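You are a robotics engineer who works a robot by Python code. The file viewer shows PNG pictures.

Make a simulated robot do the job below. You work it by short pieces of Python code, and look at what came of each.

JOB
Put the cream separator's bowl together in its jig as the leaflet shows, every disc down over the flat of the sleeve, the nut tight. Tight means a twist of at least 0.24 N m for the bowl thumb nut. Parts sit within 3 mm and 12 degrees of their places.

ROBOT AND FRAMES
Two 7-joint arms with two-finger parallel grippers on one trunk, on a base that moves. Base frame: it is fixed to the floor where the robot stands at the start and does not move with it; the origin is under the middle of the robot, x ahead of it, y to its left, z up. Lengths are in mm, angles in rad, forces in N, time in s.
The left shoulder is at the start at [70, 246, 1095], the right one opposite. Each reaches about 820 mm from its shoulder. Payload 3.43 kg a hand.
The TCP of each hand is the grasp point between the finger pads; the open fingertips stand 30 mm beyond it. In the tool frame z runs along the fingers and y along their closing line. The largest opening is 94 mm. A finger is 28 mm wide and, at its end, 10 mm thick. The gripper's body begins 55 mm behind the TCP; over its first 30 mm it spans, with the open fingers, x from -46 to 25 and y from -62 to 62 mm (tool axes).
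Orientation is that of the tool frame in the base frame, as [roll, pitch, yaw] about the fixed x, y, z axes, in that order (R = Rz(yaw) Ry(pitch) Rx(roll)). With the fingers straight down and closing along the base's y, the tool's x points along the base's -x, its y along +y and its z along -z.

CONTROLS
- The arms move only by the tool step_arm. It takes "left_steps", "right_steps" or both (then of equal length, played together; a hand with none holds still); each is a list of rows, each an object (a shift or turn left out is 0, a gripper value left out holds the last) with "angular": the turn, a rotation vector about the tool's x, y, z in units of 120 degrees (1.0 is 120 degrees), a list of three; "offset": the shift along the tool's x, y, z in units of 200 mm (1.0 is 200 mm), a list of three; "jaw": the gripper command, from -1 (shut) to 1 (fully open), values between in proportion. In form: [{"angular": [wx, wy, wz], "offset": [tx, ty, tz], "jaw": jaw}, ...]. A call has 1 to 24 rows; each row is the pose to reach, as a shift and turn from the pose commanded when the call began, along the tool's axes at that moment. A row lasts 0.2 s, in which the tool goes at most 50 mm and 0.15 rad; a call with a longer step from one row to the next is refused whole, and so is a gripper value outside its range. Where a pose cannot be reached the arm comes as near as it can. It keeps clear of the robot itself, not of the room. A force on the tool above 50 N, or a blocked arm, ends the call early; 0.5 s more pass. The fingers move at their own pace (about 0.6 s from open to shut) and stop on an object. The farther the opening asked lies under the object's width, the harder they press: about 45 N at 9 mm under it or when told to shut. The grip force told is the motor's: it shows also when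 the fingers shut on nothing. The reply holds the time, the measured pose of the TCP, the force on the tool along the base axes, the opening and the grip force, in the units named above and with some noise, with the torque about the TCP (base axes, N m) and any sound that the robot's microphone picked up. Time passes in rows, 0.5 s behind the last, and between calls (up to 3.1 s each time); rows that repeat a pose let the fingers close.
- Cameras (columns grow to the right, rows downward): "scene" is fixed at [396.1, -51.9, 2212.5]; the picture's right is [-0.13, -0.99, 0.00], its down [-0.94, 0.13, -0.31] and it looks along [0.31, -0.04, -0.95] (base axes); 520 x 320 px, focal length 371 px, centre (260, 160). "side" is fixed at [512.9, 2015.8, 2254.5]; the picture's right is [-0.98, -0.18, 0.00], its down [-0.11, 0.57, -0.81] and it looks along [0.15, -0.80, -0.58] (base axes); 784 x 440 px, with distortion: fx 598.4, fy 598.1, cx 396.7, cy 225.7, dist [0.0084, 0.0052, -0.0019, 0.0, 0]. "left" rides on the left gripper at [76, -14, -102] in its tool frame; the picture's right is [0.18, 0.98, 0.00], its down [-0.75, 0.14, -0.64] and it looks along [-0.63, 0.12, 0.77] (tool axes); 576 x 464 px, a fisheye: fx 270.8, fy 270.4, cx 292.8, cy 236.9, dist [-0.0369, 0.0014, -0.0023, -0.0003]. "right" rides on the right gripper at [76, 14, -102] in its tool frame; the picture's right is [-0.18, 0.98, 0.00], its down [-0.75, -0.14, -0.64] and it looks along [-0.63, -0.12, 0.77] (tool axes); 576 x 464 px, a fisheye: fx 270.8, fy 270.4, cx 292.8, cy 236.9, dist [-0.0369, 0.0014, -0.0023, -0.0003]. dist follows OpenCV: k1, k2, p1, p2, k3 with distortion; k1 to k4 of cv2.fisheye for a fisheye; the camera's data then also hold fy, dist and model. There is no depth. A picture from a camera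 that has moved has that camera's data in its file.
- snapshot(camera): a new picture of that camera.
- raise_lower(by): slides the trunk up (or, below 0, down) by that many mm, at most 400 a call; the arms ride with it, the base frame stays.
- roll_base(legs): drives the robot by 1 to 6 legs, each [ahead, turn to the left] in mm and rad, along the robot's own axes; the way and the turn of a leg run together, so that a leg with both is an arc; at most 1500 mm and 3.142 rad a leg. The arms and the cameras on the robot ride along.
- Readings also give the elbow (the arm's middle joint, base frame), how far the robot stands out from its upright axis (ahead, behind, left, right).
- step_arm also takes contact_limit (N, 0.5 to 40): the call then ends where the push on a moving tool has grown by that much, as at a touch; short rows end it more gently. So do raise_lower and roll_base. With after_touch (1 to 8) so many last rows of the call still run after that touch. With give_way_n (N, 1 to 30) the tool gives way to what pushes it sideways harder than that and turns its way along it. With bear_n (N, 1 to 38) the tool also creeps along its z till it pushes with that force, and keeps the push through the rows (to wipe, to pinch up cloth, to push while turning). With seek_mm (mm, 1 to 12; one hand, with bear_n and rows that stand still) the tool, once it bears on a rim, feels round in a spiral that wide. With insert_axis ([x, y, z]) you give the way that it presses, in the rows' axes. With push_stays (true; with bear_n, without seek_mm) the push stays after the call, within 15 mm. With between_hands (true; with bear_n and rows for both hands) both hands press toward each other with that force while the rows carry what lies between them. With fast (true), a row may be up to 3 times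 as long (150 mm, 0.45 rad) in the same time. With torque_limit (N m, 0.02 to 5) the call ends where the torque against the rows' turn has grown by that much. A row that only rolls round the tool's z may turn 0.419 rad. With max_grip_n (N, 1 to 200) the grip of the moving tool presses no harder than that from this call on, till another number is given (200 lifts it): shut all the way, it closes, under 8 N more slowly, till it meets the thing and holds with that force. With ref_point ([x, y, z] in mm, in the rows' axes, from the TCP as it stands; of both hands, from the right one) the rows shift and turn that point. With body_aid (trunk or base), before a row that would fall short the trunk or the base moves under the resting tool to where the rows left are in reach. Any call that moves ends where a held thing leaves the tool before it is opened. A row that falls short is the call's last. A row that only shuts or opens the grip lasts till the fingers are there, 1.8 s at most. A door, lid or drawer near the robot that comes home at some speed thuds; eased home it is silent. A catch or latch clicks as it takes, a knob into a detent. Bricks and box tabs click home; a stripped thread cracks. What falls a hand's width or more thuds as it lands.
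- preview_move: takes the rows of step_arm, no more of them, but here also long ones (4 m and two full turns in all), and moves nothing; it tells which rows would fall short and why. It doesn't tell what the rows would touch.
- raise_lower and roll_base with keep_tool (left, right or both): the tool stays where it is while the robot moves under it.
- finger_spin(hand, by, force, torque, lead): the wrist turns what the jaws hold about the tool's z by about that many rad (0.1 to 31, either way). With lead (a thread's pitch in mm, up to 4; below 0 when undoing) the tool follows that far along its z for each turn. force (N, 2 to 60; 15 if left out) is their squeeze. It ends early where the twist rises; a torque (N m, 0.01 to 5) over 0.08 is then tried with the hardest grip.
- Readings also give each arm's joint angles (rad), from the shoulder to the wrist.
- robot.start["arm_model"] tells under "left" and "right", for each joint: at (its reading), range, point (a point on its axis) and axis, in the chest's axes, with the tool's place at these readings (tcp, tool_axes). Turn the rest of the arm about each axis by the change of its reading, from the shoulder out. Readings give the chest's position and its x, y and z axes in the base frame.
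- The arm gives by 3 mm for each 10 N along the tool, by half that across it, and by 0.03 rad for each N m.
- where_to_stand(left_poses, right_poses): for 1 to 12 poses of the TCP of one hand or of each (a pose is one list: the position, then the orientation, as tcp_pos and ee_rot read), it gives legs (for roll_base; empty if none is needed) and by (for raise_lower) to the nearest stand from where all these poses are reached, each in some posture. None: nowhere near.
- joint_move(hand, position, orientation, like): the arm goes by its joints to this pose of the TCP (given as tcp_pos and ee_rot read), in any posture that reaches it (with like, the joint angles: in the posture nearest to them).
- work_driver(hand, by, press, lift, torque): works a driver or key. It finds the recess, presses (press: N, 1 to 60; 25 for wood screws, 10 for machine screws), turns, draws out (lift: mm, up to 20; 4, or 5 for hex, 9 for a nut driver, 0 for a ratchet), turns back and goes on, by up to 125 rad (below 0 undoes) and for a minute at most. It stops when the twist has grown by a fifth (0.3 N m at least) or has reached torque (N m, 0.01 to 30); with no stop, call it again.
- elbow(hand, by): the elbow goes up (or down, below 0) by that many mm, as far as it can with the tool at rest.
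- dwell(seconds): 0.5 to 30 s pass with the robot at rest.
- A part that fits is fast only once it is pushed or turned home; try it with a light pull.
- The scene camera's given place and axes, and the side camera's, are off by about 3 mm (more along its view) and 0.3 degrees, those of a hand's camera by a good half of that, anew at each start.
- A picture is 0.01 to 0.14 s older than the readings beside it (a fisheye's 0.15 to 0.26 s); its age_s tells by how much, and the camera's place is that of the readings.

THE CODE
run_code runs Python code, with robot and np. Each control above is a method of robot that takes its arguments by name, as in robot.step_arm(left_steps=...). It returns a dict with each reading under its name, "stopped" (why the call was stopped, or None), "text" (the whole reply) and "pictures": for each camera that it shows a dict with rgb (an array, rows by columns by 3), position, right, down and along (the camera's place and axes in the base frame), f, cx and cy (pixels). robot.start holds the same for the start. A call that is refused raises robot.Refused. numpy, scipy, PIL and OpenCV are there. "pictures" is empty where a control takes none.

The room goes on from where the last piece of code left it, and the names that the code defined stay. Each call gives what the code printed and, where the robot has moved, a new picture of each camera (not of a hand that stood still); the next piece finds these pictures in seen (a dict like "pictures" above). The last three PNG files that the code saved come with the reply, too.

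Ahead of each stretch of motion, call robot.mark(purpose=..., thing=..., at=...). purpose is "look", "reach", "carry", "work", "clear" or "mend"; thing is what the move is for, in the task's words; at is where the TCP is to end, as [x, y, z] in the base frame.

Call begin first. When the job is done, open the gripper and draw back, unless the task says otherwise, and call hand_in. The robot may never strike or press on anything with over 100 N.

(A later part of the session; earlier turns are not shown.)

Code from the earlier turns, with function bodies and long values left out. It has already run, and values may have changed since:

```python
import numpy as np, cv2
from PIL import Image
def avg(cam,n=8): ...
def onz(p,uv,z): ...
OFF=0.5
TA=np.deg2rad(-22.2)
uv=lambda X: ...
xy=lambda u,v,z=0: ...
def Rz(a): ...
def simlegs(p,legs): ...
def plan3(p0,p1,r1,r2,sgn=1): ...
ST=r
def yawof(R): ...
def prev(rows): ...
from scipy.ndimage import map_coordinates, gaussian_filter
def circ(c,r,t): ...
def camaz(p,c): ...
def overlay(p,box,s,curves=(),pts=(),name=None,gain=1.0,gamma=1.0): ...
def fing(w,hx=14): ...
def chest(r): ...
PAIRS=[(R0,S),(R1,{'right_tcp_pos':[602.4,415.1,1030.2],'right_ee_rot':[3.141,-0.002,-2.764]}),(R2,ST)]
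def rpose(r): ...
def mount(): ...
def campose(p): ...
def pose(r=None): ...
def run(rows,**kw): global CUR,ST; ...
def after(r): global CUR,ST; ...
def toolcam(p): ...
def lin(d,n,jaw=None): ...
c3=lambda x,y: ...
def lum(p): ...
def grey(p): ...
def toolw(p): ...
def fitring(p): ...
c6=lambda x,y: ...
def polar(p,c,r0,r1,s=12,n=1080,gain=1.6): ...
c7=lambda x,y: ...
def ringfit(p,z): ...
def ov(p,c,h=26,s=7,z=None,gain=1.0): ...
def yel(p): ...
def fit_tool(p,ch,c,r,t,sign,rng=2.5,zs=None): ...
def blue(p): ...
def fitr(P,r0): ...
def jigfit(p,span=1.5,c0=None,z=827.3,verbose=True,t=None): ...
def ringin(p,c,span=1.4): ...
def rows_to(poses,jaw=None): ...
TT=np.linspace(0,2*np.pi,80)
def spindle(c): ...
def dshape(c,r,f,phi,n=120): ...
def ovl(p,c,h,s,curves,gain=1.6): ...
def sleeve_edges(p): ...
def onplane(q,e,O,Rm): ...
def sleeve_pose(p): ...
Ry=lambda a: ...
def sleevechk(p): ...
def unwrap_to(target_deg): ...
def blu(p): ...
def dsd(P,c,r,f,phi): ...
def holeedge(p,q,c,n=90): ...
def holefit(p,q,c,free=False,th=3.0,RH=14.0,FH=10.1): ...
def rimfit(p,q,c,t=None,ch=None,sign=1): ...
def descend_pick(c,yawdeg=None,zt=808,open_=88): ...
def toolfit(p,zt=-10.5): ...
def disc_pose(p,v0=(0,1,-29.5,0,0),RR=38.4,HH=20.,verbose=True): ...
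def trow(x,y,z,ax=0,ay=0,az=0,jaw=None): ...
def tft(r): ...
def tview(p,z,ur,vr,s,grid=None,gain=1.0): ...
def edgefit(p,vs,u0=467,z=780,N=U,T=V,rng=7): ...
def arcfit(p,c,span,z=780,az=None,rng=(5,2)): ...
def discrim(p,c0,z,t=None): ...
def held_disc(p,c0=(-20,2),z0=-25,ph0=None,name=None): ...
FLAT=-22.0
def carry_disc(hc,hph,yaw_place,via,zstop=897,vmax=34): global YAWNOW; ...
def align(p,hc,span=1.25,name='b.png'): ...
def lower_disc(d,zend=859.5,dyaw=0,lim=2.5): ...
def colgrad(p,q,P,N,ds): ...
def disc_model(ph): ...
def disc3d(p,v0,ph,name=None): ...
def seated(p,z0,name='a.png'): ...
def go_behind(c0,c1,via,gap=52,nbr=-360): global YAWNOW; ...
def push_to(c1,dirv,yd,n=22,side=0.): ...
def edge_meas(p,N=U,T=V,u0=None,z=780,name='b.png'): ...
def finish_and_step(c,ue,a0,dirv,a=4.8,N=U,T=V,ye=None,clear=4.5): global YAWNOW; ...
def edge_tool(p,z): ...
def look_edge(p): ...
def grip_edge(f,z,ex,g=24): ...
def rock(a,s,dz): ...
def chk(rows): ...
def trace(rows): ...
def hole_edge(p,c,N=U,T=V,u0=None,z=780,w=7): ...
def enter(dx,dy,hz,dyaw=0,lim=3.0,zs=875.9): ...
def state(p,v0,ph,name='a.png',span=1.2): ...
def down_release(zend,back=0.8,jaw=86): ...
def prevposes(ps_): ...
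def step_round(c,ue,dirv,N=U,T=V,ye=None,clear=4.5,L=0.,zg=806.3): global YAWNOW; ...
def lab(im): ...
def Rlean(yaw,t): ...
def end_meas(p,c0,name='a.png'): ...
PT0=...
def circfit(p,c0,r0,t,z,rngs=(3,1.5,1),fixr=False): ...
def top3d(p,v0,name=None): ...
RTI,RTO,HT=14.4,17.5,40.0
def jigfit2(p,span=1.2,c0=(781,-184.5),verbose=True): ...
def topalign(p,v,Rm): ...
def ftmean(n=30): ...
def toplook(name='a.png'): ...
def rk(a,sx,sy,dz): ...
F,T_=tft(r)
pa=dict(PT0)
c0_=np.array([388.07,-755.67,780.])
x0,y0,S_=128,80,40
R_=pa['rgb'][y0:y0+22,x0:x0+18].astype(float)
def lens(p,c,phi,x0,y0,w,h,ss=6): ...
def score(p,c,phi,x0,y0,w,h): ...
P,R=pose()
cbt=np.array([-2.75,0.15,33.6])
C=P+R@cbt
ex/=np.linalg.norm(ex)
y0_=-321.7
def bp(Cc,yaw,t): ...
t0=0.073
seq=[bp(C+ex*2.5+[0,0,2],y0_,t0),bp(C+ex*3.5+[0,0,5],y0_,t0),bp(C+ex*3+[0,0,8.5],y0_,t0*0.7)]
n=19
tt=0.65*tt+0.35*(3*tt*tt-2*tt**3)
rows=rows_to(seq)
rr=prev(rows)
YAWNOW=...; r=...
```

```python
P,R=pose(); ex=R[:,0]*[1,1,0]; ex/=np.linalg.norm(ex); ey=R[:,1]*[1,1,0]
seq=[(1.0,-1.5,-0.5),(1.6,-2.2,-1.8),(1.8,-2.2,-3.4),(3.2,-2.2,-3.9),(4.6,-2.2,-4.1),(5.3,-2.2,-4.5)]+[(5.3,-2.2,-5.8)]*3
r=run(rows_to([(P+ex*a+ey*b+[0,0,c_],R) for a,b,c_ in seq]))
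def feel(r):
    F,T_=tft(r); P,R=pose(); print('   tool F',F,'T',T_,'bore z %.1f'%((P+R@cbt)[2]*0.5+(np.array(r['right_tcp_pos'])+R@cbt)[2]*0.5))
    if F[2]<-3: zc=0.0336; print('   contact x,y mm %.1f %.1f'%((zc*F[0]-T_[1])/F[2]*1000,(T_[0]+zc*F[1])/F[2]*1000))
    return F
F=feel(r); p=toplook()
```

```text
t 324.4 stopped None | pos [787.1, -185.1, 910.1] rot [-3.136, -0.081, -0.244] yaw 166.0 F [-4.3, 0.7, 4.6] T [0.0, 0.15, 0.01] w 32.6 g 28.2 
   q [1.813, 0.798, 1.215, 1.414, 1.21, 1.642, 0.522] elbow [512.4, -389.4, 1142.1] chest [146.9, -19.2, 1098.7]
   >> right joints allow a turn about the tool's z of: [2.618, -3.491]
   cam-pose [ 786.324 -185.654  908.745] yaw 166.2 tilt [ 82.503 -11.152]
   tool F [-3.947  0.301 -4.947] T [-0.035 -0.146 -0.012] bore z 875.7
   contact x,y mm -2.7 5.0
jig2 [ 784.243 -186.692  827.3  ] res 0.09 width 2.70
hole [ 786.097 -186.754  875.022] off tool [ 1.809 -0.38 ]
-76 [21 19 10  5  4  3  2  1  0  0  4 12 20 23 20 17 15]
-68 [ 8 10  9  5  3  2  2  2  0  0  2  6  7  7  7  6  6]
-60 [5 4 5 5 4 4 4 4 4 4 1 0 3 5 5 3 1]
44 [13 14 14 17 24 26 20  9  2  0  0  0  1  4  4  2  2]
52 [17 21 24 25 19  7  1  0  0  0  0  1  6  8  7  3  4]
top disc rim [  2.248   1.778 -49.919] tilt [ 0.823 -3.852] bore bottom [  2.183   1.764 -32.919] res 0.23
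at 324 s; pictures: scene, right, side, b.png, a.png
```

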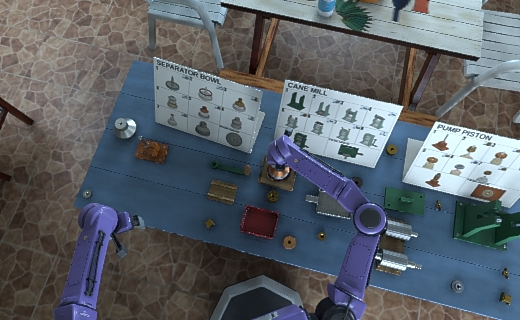

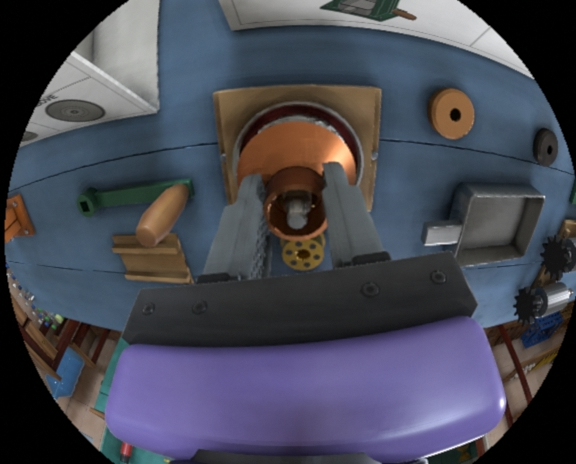

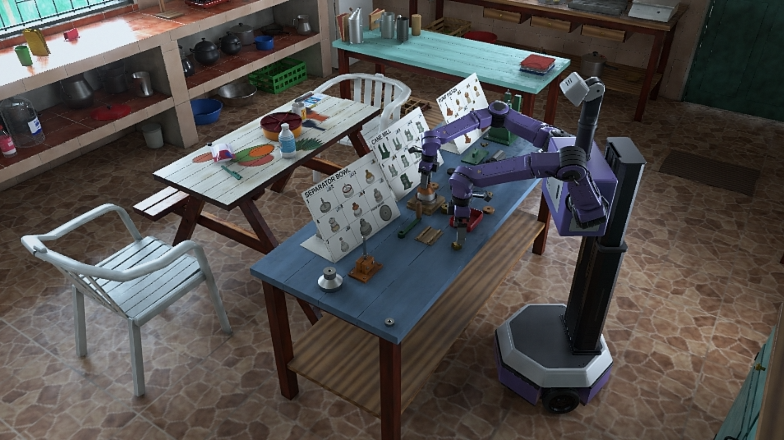

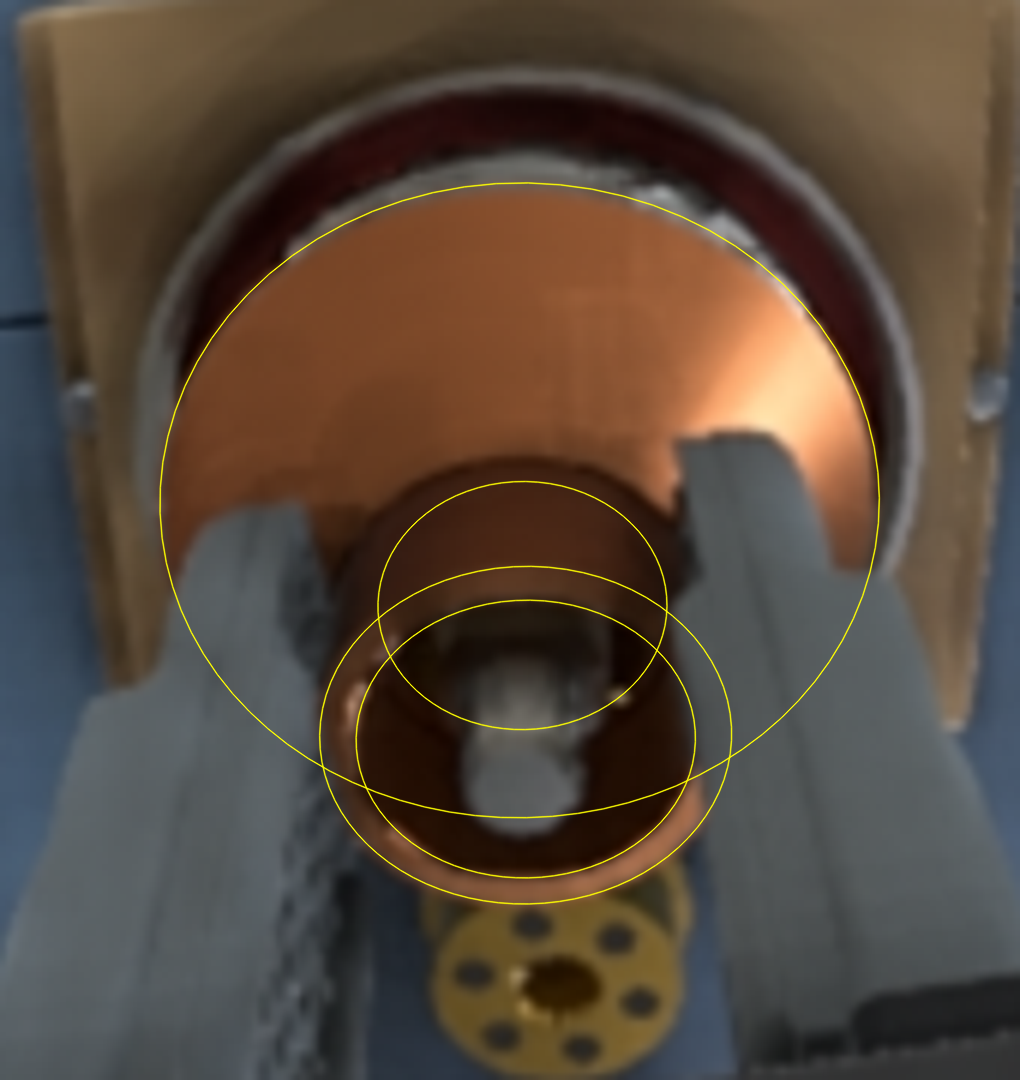

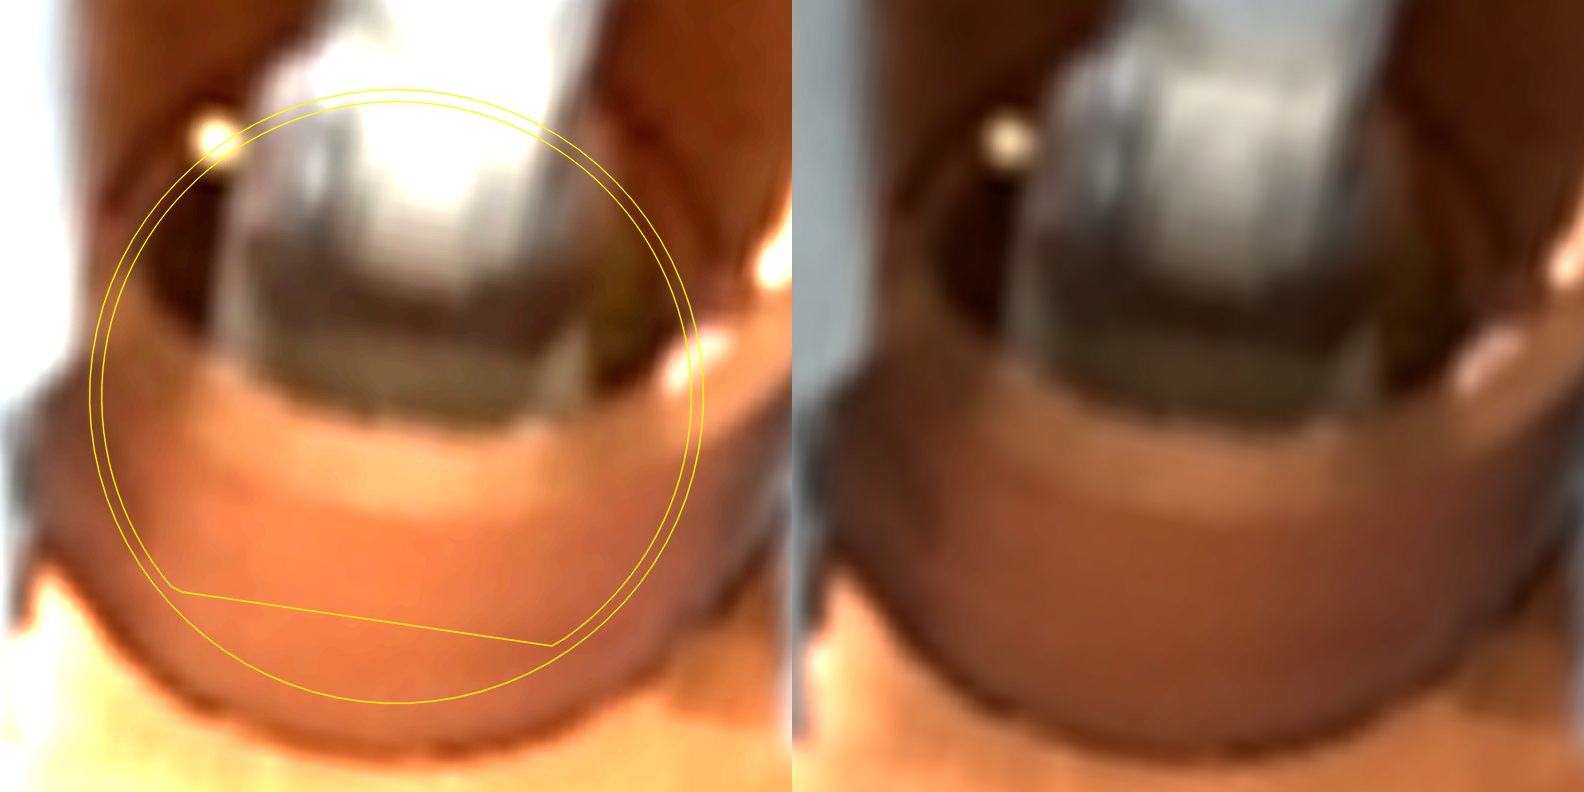

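```python
def turnstep(deg,dz=0.):
    global YAWNOW
    P,R=pose(); ex=R[:,0]*[1,1,0]; C=P+R@cbt-ex*2.3
    seq=[(C+Rz(np.deg2rad(deg*g))@(P-C)+[0,0,-dz*g],Rz(np.deg2rad(deg*g))@R) for g in (0.3,0.7,1,1,1)]
    r=run(rows_to(seq)); YAWNOW+=deg; return feel(r)
for i in range(3):
    F=turnstep(9,0.5 if i==0 else 0)
    if F[2]>-3.2: break
ph=np.deg2rad(FLAT-YAWNOW); print(YAWNOW); p=toplook()
```

```text
t 325.8 stopped None | pos [787.6, -184.1, 908.6] rot [-3.138, -0.081, -0.086] yaw 175.1 F [-2.3, 0.1, 0.3] T [0.03, 0.17, -0.02] w 32.6 g 27.9 
   q [1.817, 0.803, 1.206, 1.419, 1.225, 1.625, 0.374] elbow [514.9, -392.2, 1142.8] chest [146.8, -20.0, 1098.6]
   >> right joints allow a turn about the tool's z of: [3.316, -3.316]
   cam-pose [ 785.569 -184.739  908.455] yaw 175.0 tilt [83.868 -0.789]
   tool F [-2.267  0.099 -0.492] T [ 0.013 -0.172  0.022] bore z 874.8
-184.7
jig2 [ 783.195 -186.24   827.3  ] res 0.13 width 3.30
hole [ 785.533 -185.94   874.735] off tool [ 2.295 -0.502]
-76 [27 28 28 23 15  8  5  5  5  5  3  3 11 28 48 65 84]
-68 [18 19 23 24 19 12  8  6  6  6  5  4  2  2  3  1  0]
-60 [6 5 6 7 8 9 9 9 8 6 6 6 4 3 4 3 1]
44 [10 10 14 21 25 26 20  9  2  0  0  0  0  1  4  4  2]
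52 [10 14 16 15 10  2 -1  0  1  1  1  1  3  5  5  2  2]
top disc rim [  2.205   1.693 -49.793] tilt [ 0.369 -2.036] bore bottom [  2.17    1.687 -32.793] res 0.23
at 326 s; pictures: scene, right, side, b.png, a.png
```

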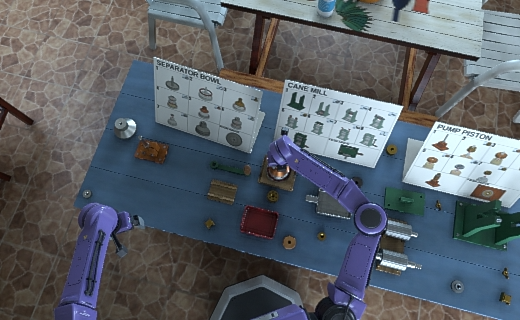

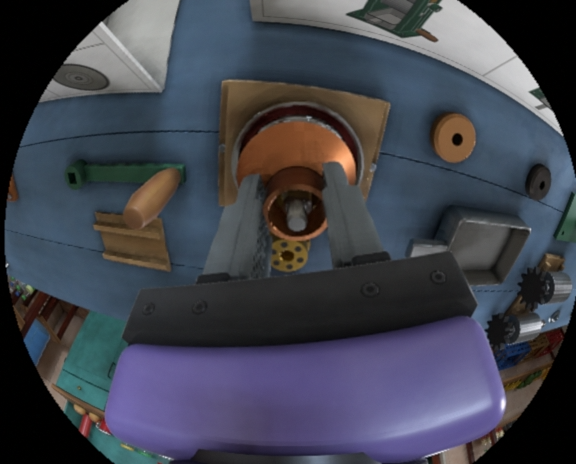

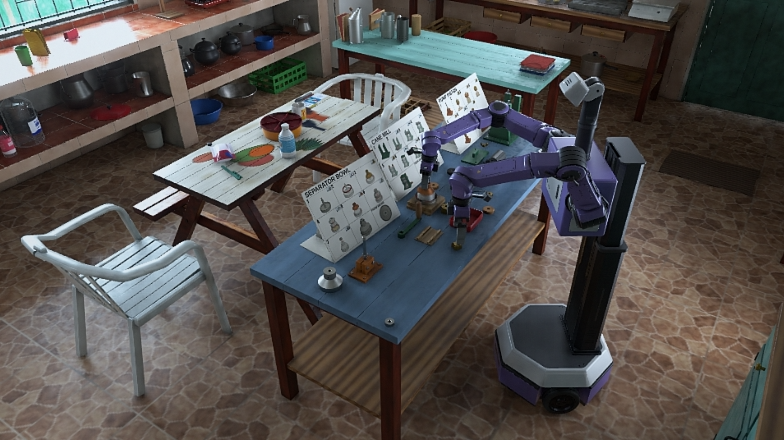

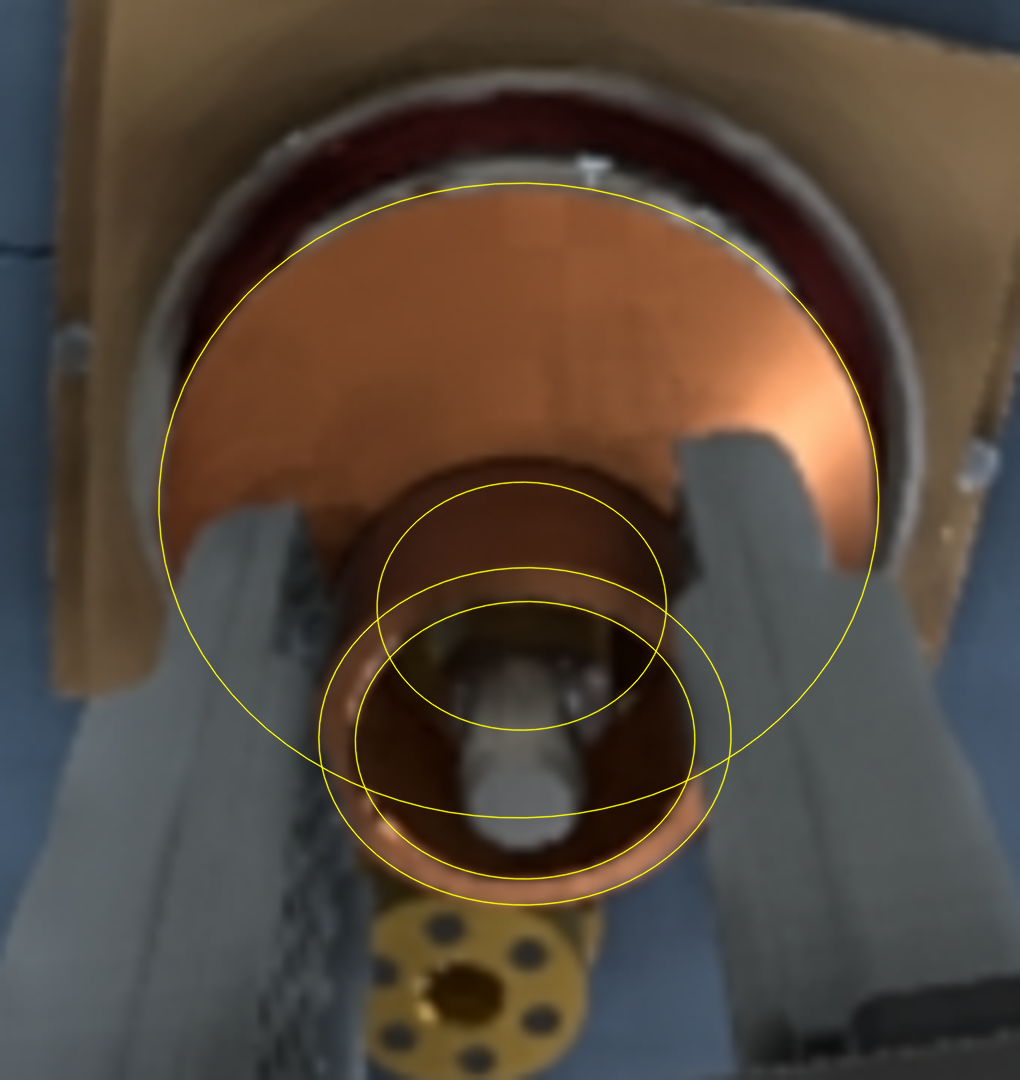

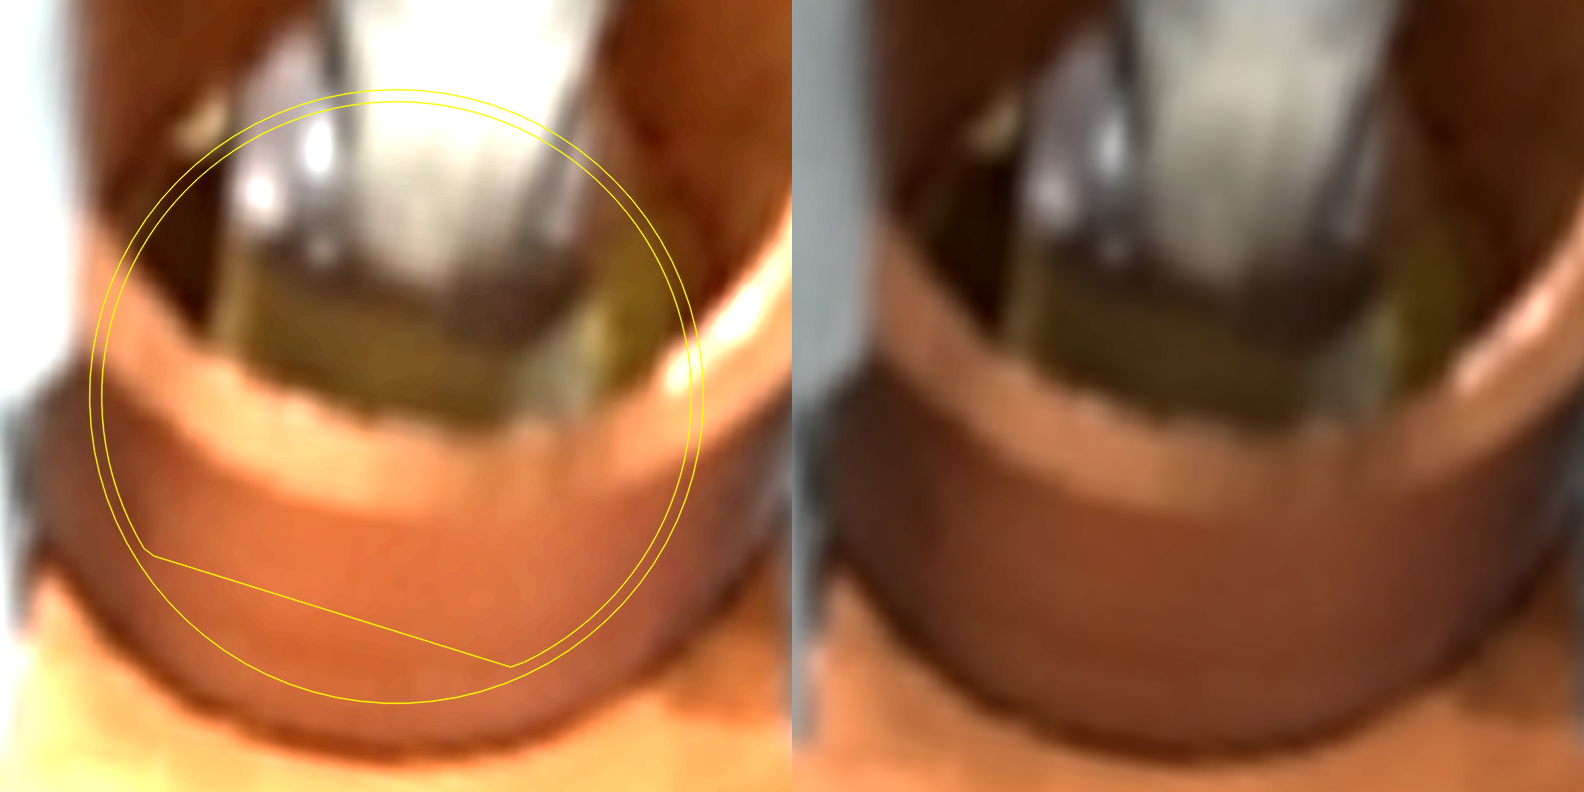

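```python
robot.mark(purpose='carry',thing='top disc down the sleeve',at=[784,-185,896])
P,R=pose(); ex=R[:,0]*[1,1,0]; ex/=np.linalg.norm(ex); C=P+R@cbt; yn=np.rad2deg(yawof(R))
seq=[bp(C-ex*a+[0,0,-dz],yn+dy_,t) for a,dz,dy_,t in ((0.1,1.5,0.7,-0.07),(0.6,3.2,1.4,-0.05),(1.2,5,1.8,-0.028),(1.5,7,1.8,-0.012),(1.6,9,1.8,-0.008),(1.6,11,1.8,-0.008),(1.6,12.8,1.8,-0.008),(1.6,14.5,1.8,-0.008))]
r=run(rows_to(seq),contact_limit=6); YAWNOW+=1.8; F=feel(r); p=toplook()
```

```text
t 327.7 stopped None | pos [789.7, -184.4, 894.4] rot [-3.139, -0.009, -0.058] yaw 176.7 F [0.6, -0.1, 1.1] T [0.01, 0.06, 0.03] w 32.6 g 27.8 
   q [1.787, 0.756, 1.197, 1.328, 1.274, 1.662, 0.274] elbow [518.7, -378.0, 1136.5] chest [147.1, -20.2, 1098.6]
   >> right joints allow a turn about the tool's z of: [2.793, -3.142]
   cam-pose [ 787.929 -184.302  895.251] yaw 176.8 tilt [10.897  3.742]
   tool F [ 0.616  0.061 -1.094] T [ 0.007 -0.061 -0.03 ] bore z 861.2
jig2 [ 783.585 -185.906  827.3  ] res 0.14 width 2.75
hole [ 785.469 -185.439  861.618] off tool [ 1.855 -0.573]
-76 [ 4  3  2  2  2  2  1  1  1  1  2  5  8  8  6  7 12]
-68 [11  9  8  5  3  3  3  3  4  5  6  6  7  7  7  3  1]
-60 [14 15 14 14 14 15 19 19 16 11  8  6  5  6  8  9 10]
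44 [ 6  6  5  5  6  9 10  9  8  7 13 18 20 20 20 20 21]
52 [ 5  4  5  7  9 11 14 17 18 19 19 19 19 20 20 18 13]
top disc rim [  1.263   2.041 -48.976] tilt [9.886 6.188] bore bottom [  1.368   1.873 -31.977] res 0.21
at 328 s; pictures: scene, right, side, b.png, a.png
```

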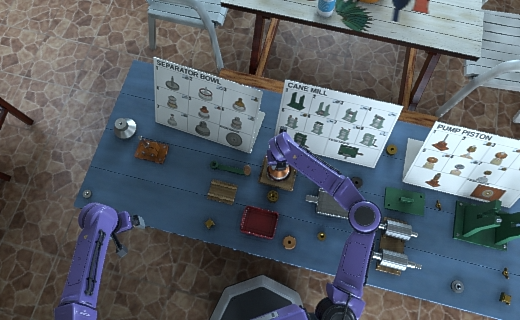

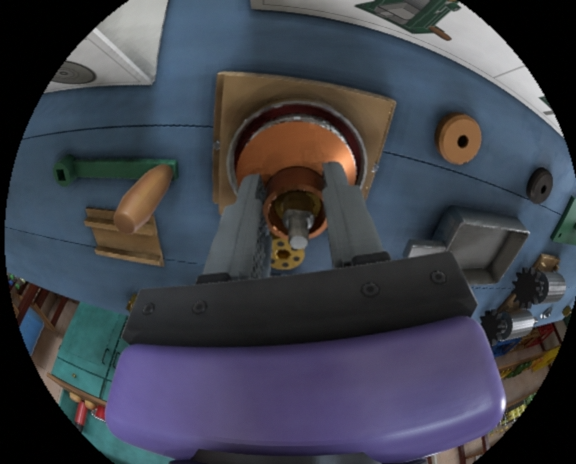

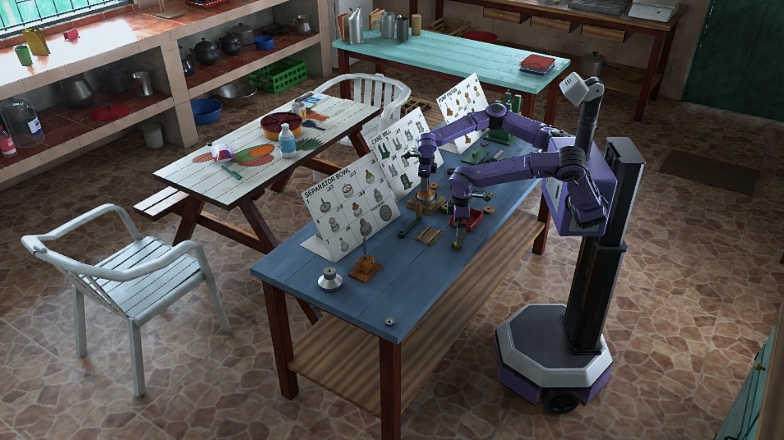

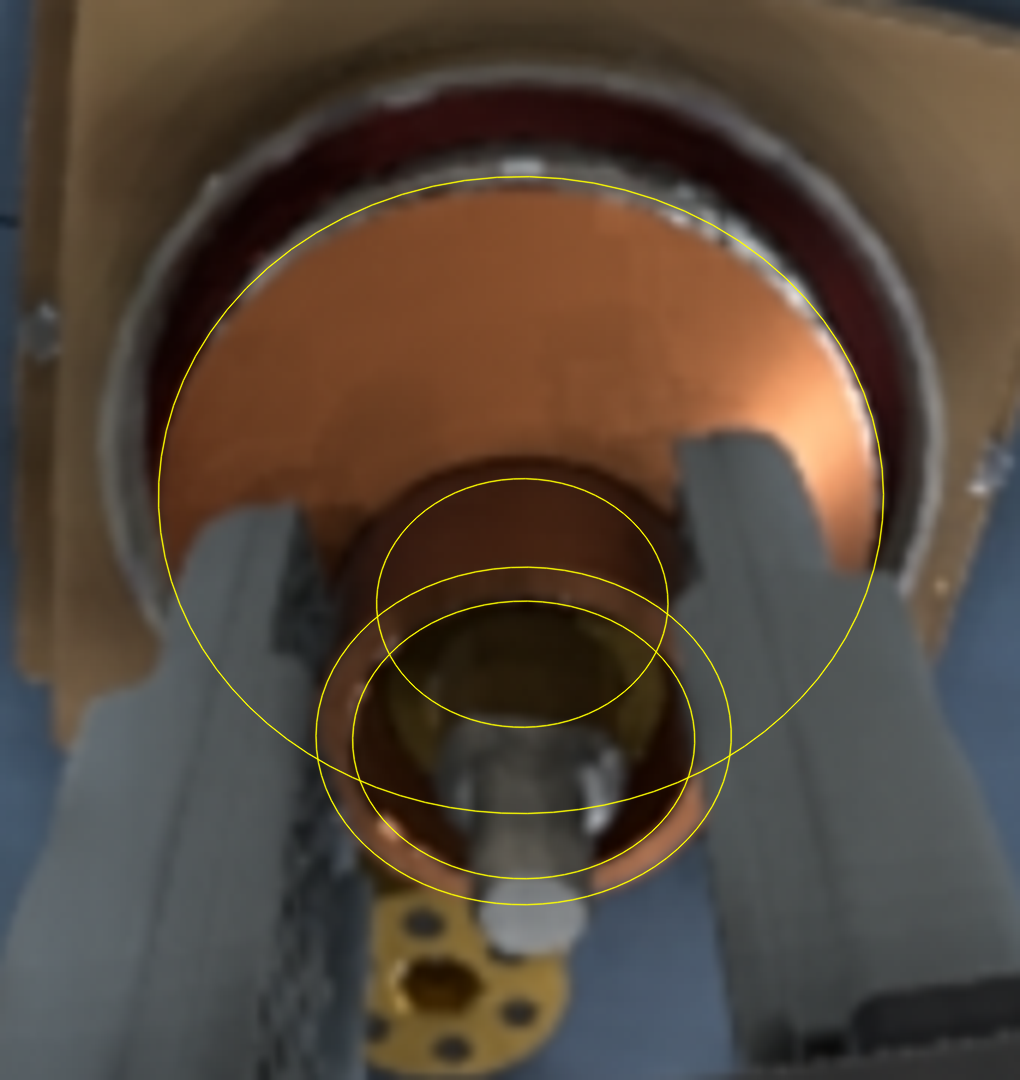

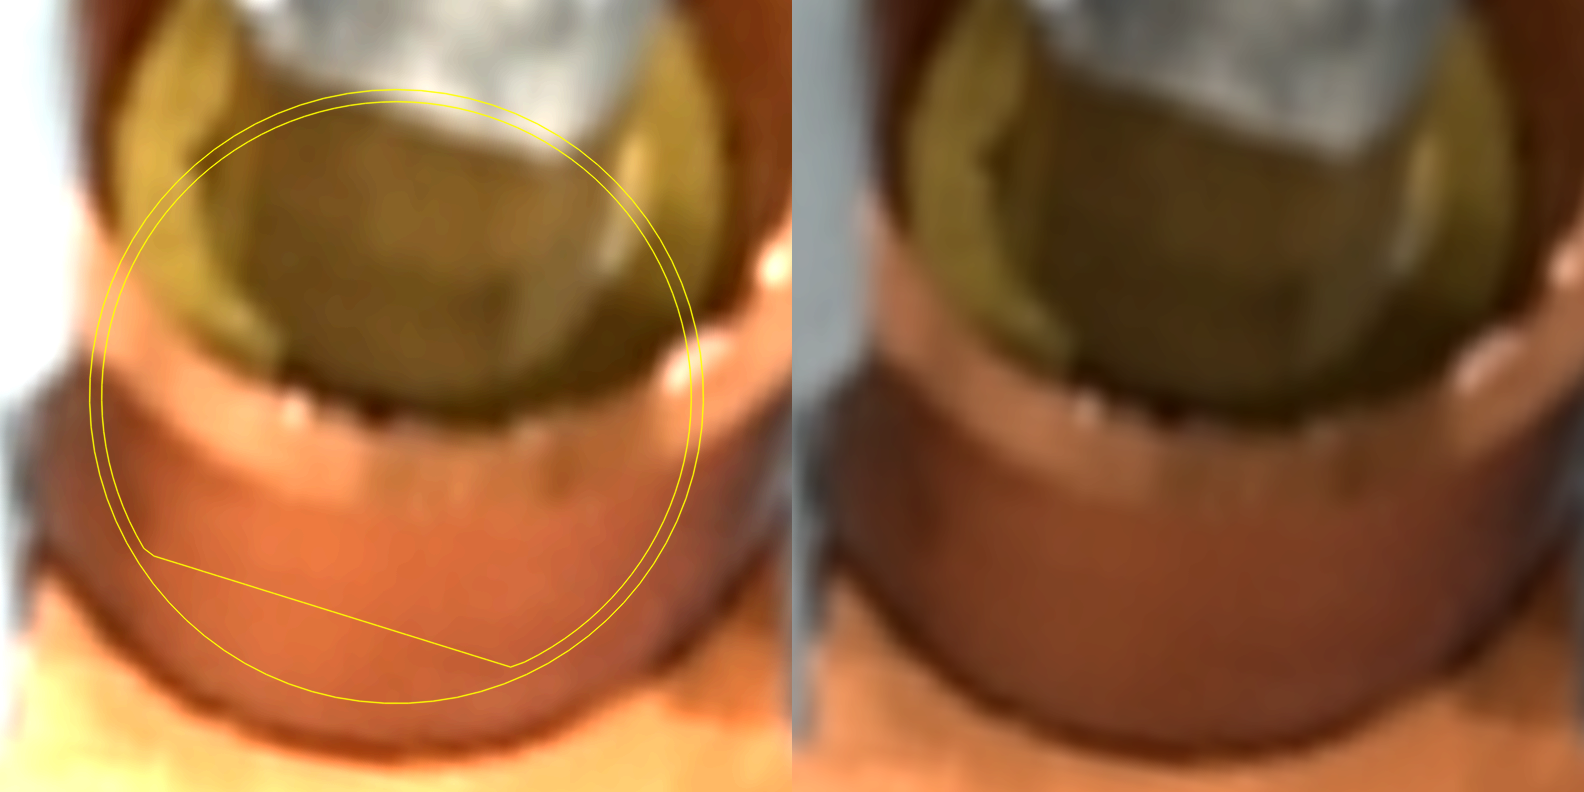

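```python
robot.mark(purpose='work',thing='top disc pressed home',at=[788,-184,894])
r=run([trow(0,0,1.2),trow(0,0,2.2),trow(0,0,2.2)]); F=feel(r)
if F[2]<-2.5:
    robot.mark(purpose='clear',thing='top disc',at=[788,-184,1000])
    r=run([trow(0,0,0.8,jaw=42),trow(0,0,-1,jaw=54),trow(0,0,-12,jaw=62),trow(0,0,-30,jaw=66),trow(0,0,-40,jaw=66)],max_grip_n=30)
    p=avg('right',8); jc=jigfit2(p); az=camaz(p,jc)
    for z in (883,885,887):
        c2,r2,e2=circfit(p,jc,RTO,az+np.linspace(-1.9,1.9,50),z,(2.5,1,0.8),fixr=True); print(z,c2-jc,e2)
    c2,r2,e2=circfit(p,jc,38.3,az+np.linspace(-1.5,1.5,50),845.5,(1.5,1,0.8)); print('rim',c2-jc,r2,e2)
    overlay(p,(220,80,370,230),7,[circ(np.r_[jc[:2],845.5],38.3,TT),circ(np.r_[jc[:2],885.5],RTO,TT)],name='a.png')
```

```text
t 328.4 stopped None | pos [789.8, -184.3, 894.3] rot [-3.139, -0.004, -0.059] yaw 176.6 F [-2.3, -0.7, 5.6] T [-0.08, 0.22, -0.02] w 32.6 g 27.4 
   q [1.785, 0.75, 1.197, 1.319, 1.278, 1.663, 0.269] elbow [519.5, -377.9, 1137.7] chest [146.3, -20.5, 1098.5]
   >> right joints allow a turn about the tool's z of: [2.793, -3.142]
   cam-pose [ 789.1   -184.211  895.624] yaw 176.8 tilt [6.766 1.833]
   tool F [-2.22   0.816 -5.617] T [-0.092 -0.215  0.02 ] bore z 861.3
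   contact x,y mm -25.0 11.6
t 330.6 stopped None | pos [789.0, -184.5, 931.4] rot [3.14, -0.008, -0.059] yaw 176.6 F [-0.7, -0.2, -0.5] T [0.0, 0.01, 0.01] w 66.0 g 0.1 
   q [1.862, 0.752, 1.19, 1.325, 1.279, 1.742, 0.232] elbow [515.4, -378.5, 1152.1] chest [147.2, -19.7, 1099.1]
   >> right joints allow a turn about the tool's z of: [2.793, -3.142]
   cam-pose [ 788.617 -184.38   931.782] yaw 176.8 tilt [6.93  0.185]
jig2 [ 783.521 -185.976  827.3  ] res 0.17 width 2.80
883 [-2.731  0.922 55.7  ] 0.24830100136055933
885 [-1.404  1.813 57.7  ] 0.21240103572072044
887 [-0.583  1.496 59.7  ] 0.41155970262648545
rim [ 1.005  0.289 18.2  ] 39.397826544744625 0.19382780275440226
at 331 s; pictures: scene, right, side, a.png
```

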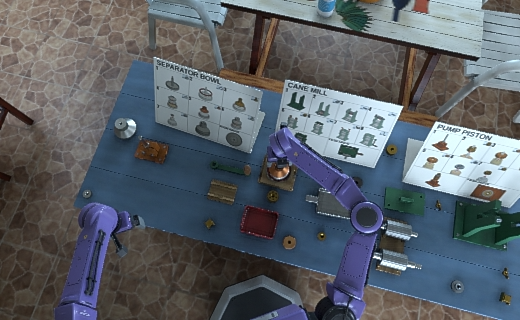

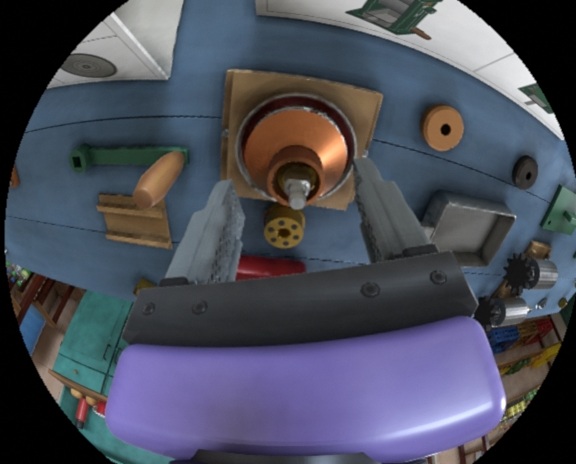

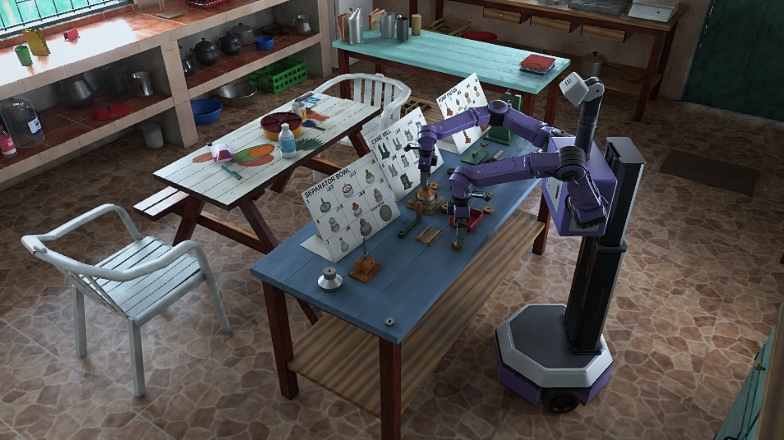

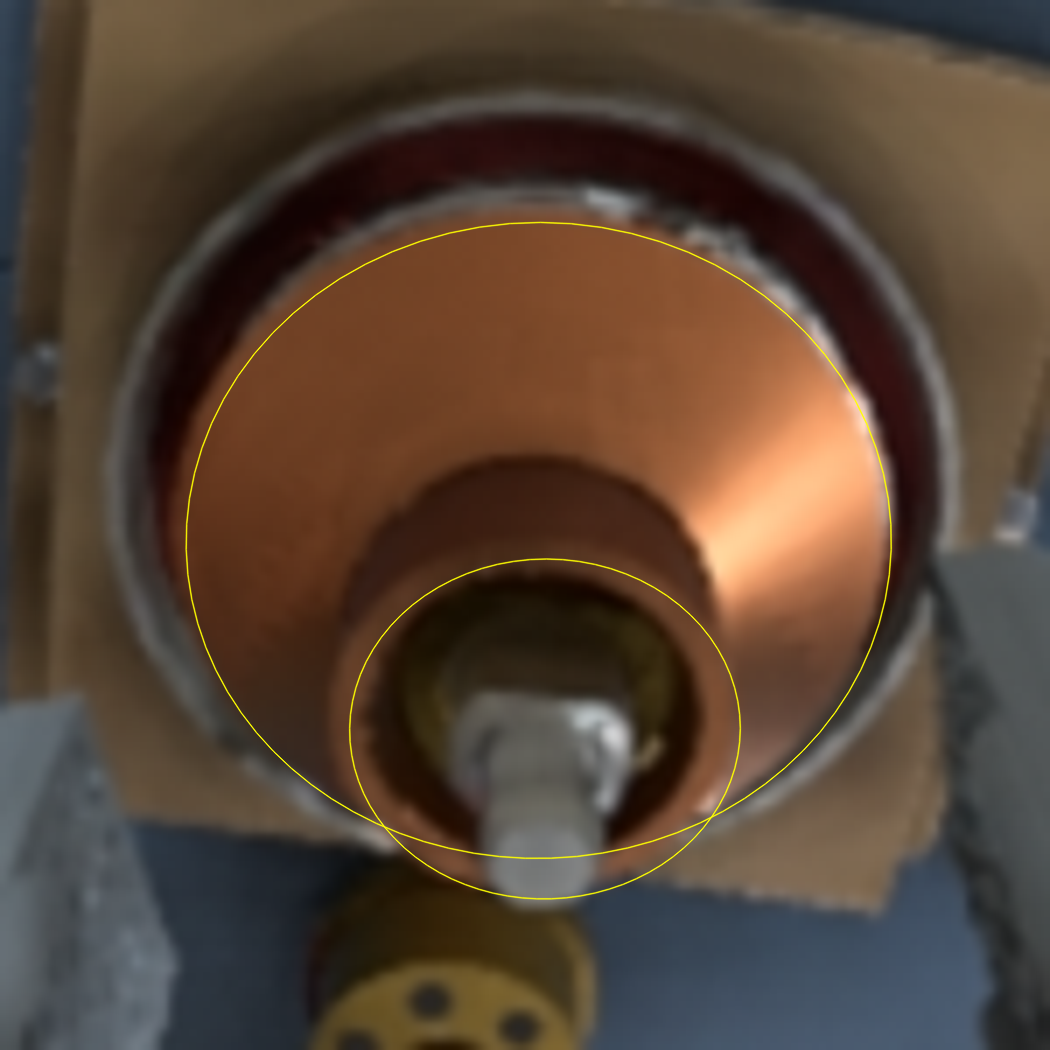

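```python
rx,ry,rh=ST['robot x, y, heading']; p0=(rx,ry,rh); B1=xy(176,500,0); p1=(B1[0],B1[1],np.deg2rad(48)+TA)
legs=plan3(p0,p1,70,70); print(legs,[np.round(uv(np.r_[x[:2],0])) for x in simlegs(p0,legs)])
P,R=pose(); rel=Rz(-rh)@(P-[rx,ry,0]); tr=[]
for k in range(3):
    for g in (0.25,0.5,0.75,1):
        x=simlegs(p0,legs[:k]+[[legs[k][0]*g,legs[k][1]*g]])[-1]; tr.append(np.round(uv(np.r_[x[:2],0]+Rz(x[2])@rel)[:2]).tolist())
print(tr)
r=run([trow(0,0,-z) for z in (6,16,23,26)])
robot.mark(purpose='reach',thing='hood',at=[1052.,413.,855.])
r=robot.roll_base(legs=legs); after(r); YAWNOW=-183.2+np.rad2deg(p1[2]-rh)
print(r['robot x, y, heading'],uv(np.r_[r['robot x, y, heading'][:2],0]),uv(pose()[0]))
p=avg('right',10); PH1=p
Image.fromarray(tview(p,780,(700,930),(640,890),4,50,1.2)).save('a.png')
```

```text
[[73.15659428785068, 1.0450942041121525], [352.0446060241006, 0.0], [54.93594799683308, -0.7847992570976154]] [array([176.,  98.,   0.]), array([158., 450.,   0.]), array([176., 500.,   0.])]
[[768.0, 305.0], [691.0, 469.0], [574.0, 607.0], [426.0, 711.0], [421.0, 799.0], [417.0, 886.0], [412.0, 974.0], [408.0, 1062.0], [523.0, 1015.0], [627.0, 947.0], [716.0, 860.0], [786.0, 757.0]]
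t 331.7 stopped None | pos [788.8, -184.9, 956.7] rot [3.14, -0.008, -0.059] yaw 176.6 F [1.2, 0.0, 0.2] T [-0.01, 0.02, 0.01] w 66.0 g 0.1 
   q [1.911, 0.747, 1.185, 1.319, 1.283, 1.794, 0.202] elbow [514.5, -381.0, 1165.4] chest [147.2, -19.7, 1099.1]
   >> right joints allow a turn about the tool's z of: [2.793, -3.142]
   cam-pose [ 787.256 -184.749  956.851] yaw 176.8 tilt [ 8.341 -1.193]
t 339.1 stopped None | pos [1014.0, 420.9, 956.2] rot [3.139, -0.007, 0.209] yaw -168.0 F [-0.1, -0.1, 0.4] T [0.01, -0.01, 0.01] w 66.0 g 0.0 
   q [1.911, 0.747, 1.183, 1.318, 1.285, 1.796, 0.201] elbow [805.5, 161.3, 1164.7] chest [354.3, 410.1, 1098.6]
   cam-pose [1015.103  419.574  956.932] yaw -167.9 tilt [6.024 0.61 ]
[354.0, 414.3, 0.46] [171.219 517.344   0.   ] [781.322 772.018 956.932]
at 339 s; pictures: scene, right, left, side, a.png
```

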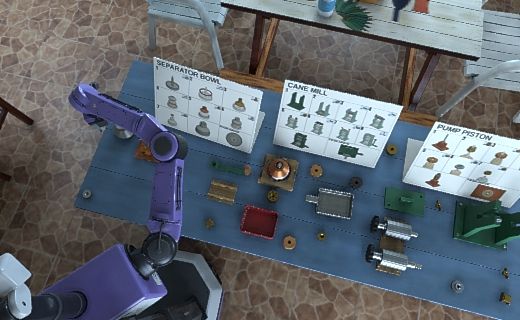

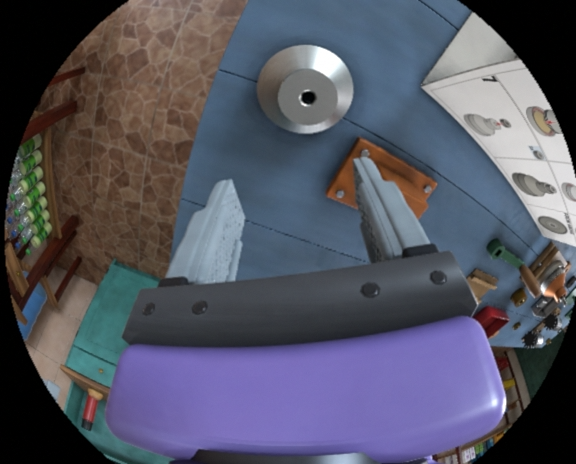

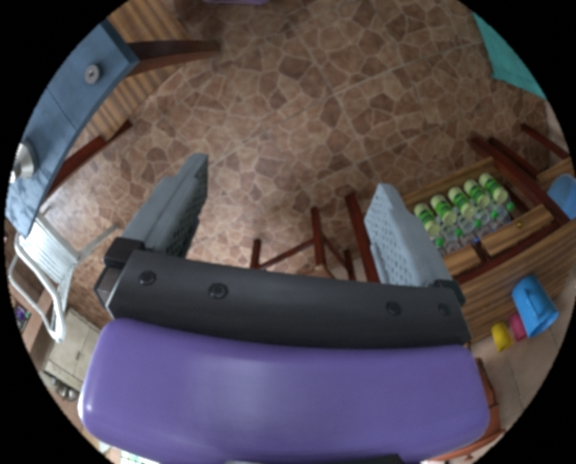

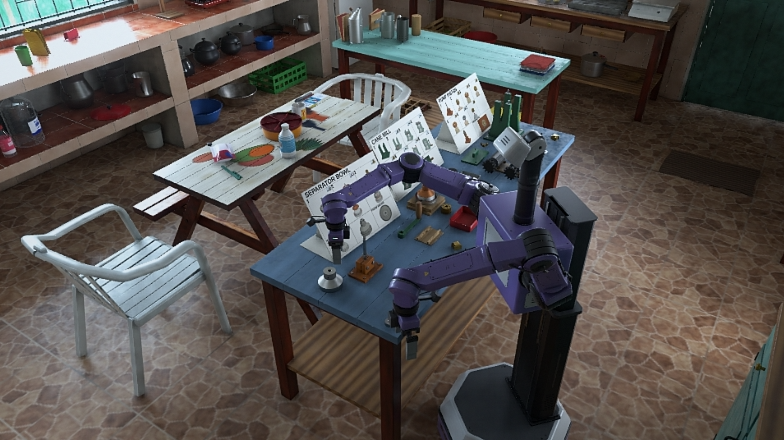

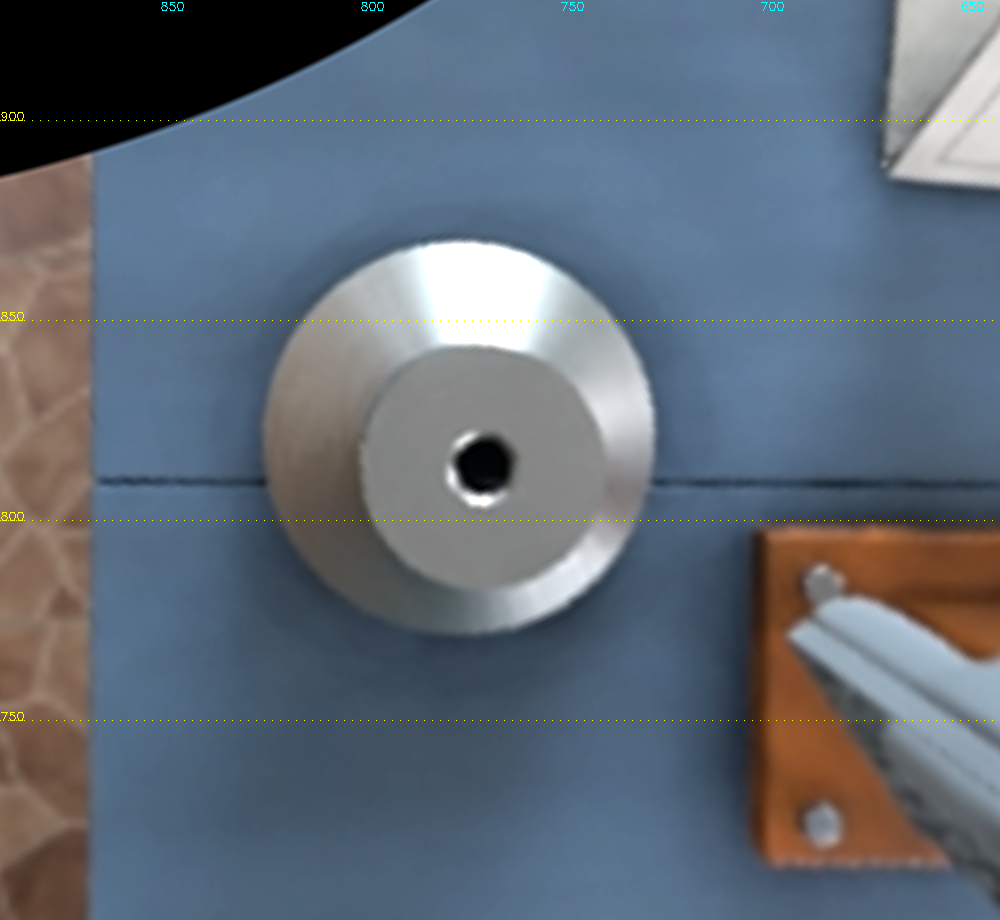

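```python
cands=[(i,np.round(uv(pp['position']))) for i,(pp,rr) in enumerate(PAIRS) if 130<np.linalg.norm(uv(pp['position'])[:2]-[822,779])<260 and pp['position'][2]<1000]; print(cands)
for z in (841,844,847):
    X=np.array(onz(PH1,np.array([[307.5,97.0]]),z)).reshape(-1)[:3]
    ct,rt,e=circfit(PH1,X,23.4,np.linspace(0,6.28,80),z,(2,1,0.8)); ch,rh_,e2=circfit(PH1,X,5.7,np.linspace(0,6.28,40),z,(1,0.7)); print(z,'top',uv(ct),'%.2f %.2f'%(rt,e),'hole',uv(ch),'%.2f'%rh_)
for z in (796,800):
    cs,rs_,e=circfit(PH1,xy(822,779,0),45.5,np.linspace(0,6.28,80),z,(3,1.5,0.8)); print(z,'skirt',uv(cs),'%.2f %.2f'%(rs_,e))
HC=xy(822,779,0)
def hoodcurves(c,z0=780): return [circ(c+[0,0,z0+dz],r_,TT) for r_,dz in ((45.8,0),(45.8,20),(23.3,42),(23.3,64),(5.7,64))]
i=[i for i,u_ in cands if abs(u_[1]-841)<15][0]; pp=PAIRS[i][0]
overlay(pp,(5,120,125,260),7,hoodcurves(HC),name='a.png')
```

```text
[(55, array([596., 743., 917.])), (59, array([593., 738., 916.])), (60, array([589., 737., 915.])), (63, array([593., 665., 941.])), (83, array([1028.,  842.,  940.])), (84, array([1032.,  921.,  900.])), (85, array([1033.,  928.,  900.])), (86, array([1005.,  813.,  940.])), (87, array([1002.,  811.,  910.])), (88, array([1002.,  809.,  907.])), (89, array([971., 760., 947.]))]
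841 top [821.571 776.755 841.   ] 23.92 0.11 hole [821.932 776.812 841.   ] 5.23
844 top [821.998 777.137 844.   ] 23.60 0.10 hole [822.364 777.199 844.   ] 5.17
847 top [822.416 777.498 847.   ] 23.27 0.11 hole [822.784 777.582 847.   ] 5.11
796 skirt [822.214 776.947 796.   ] 46.29 0.11
800 skirt [822.671 777.349 800.   ] 45.59 0.11
at 339 s; pictures: a.png
```

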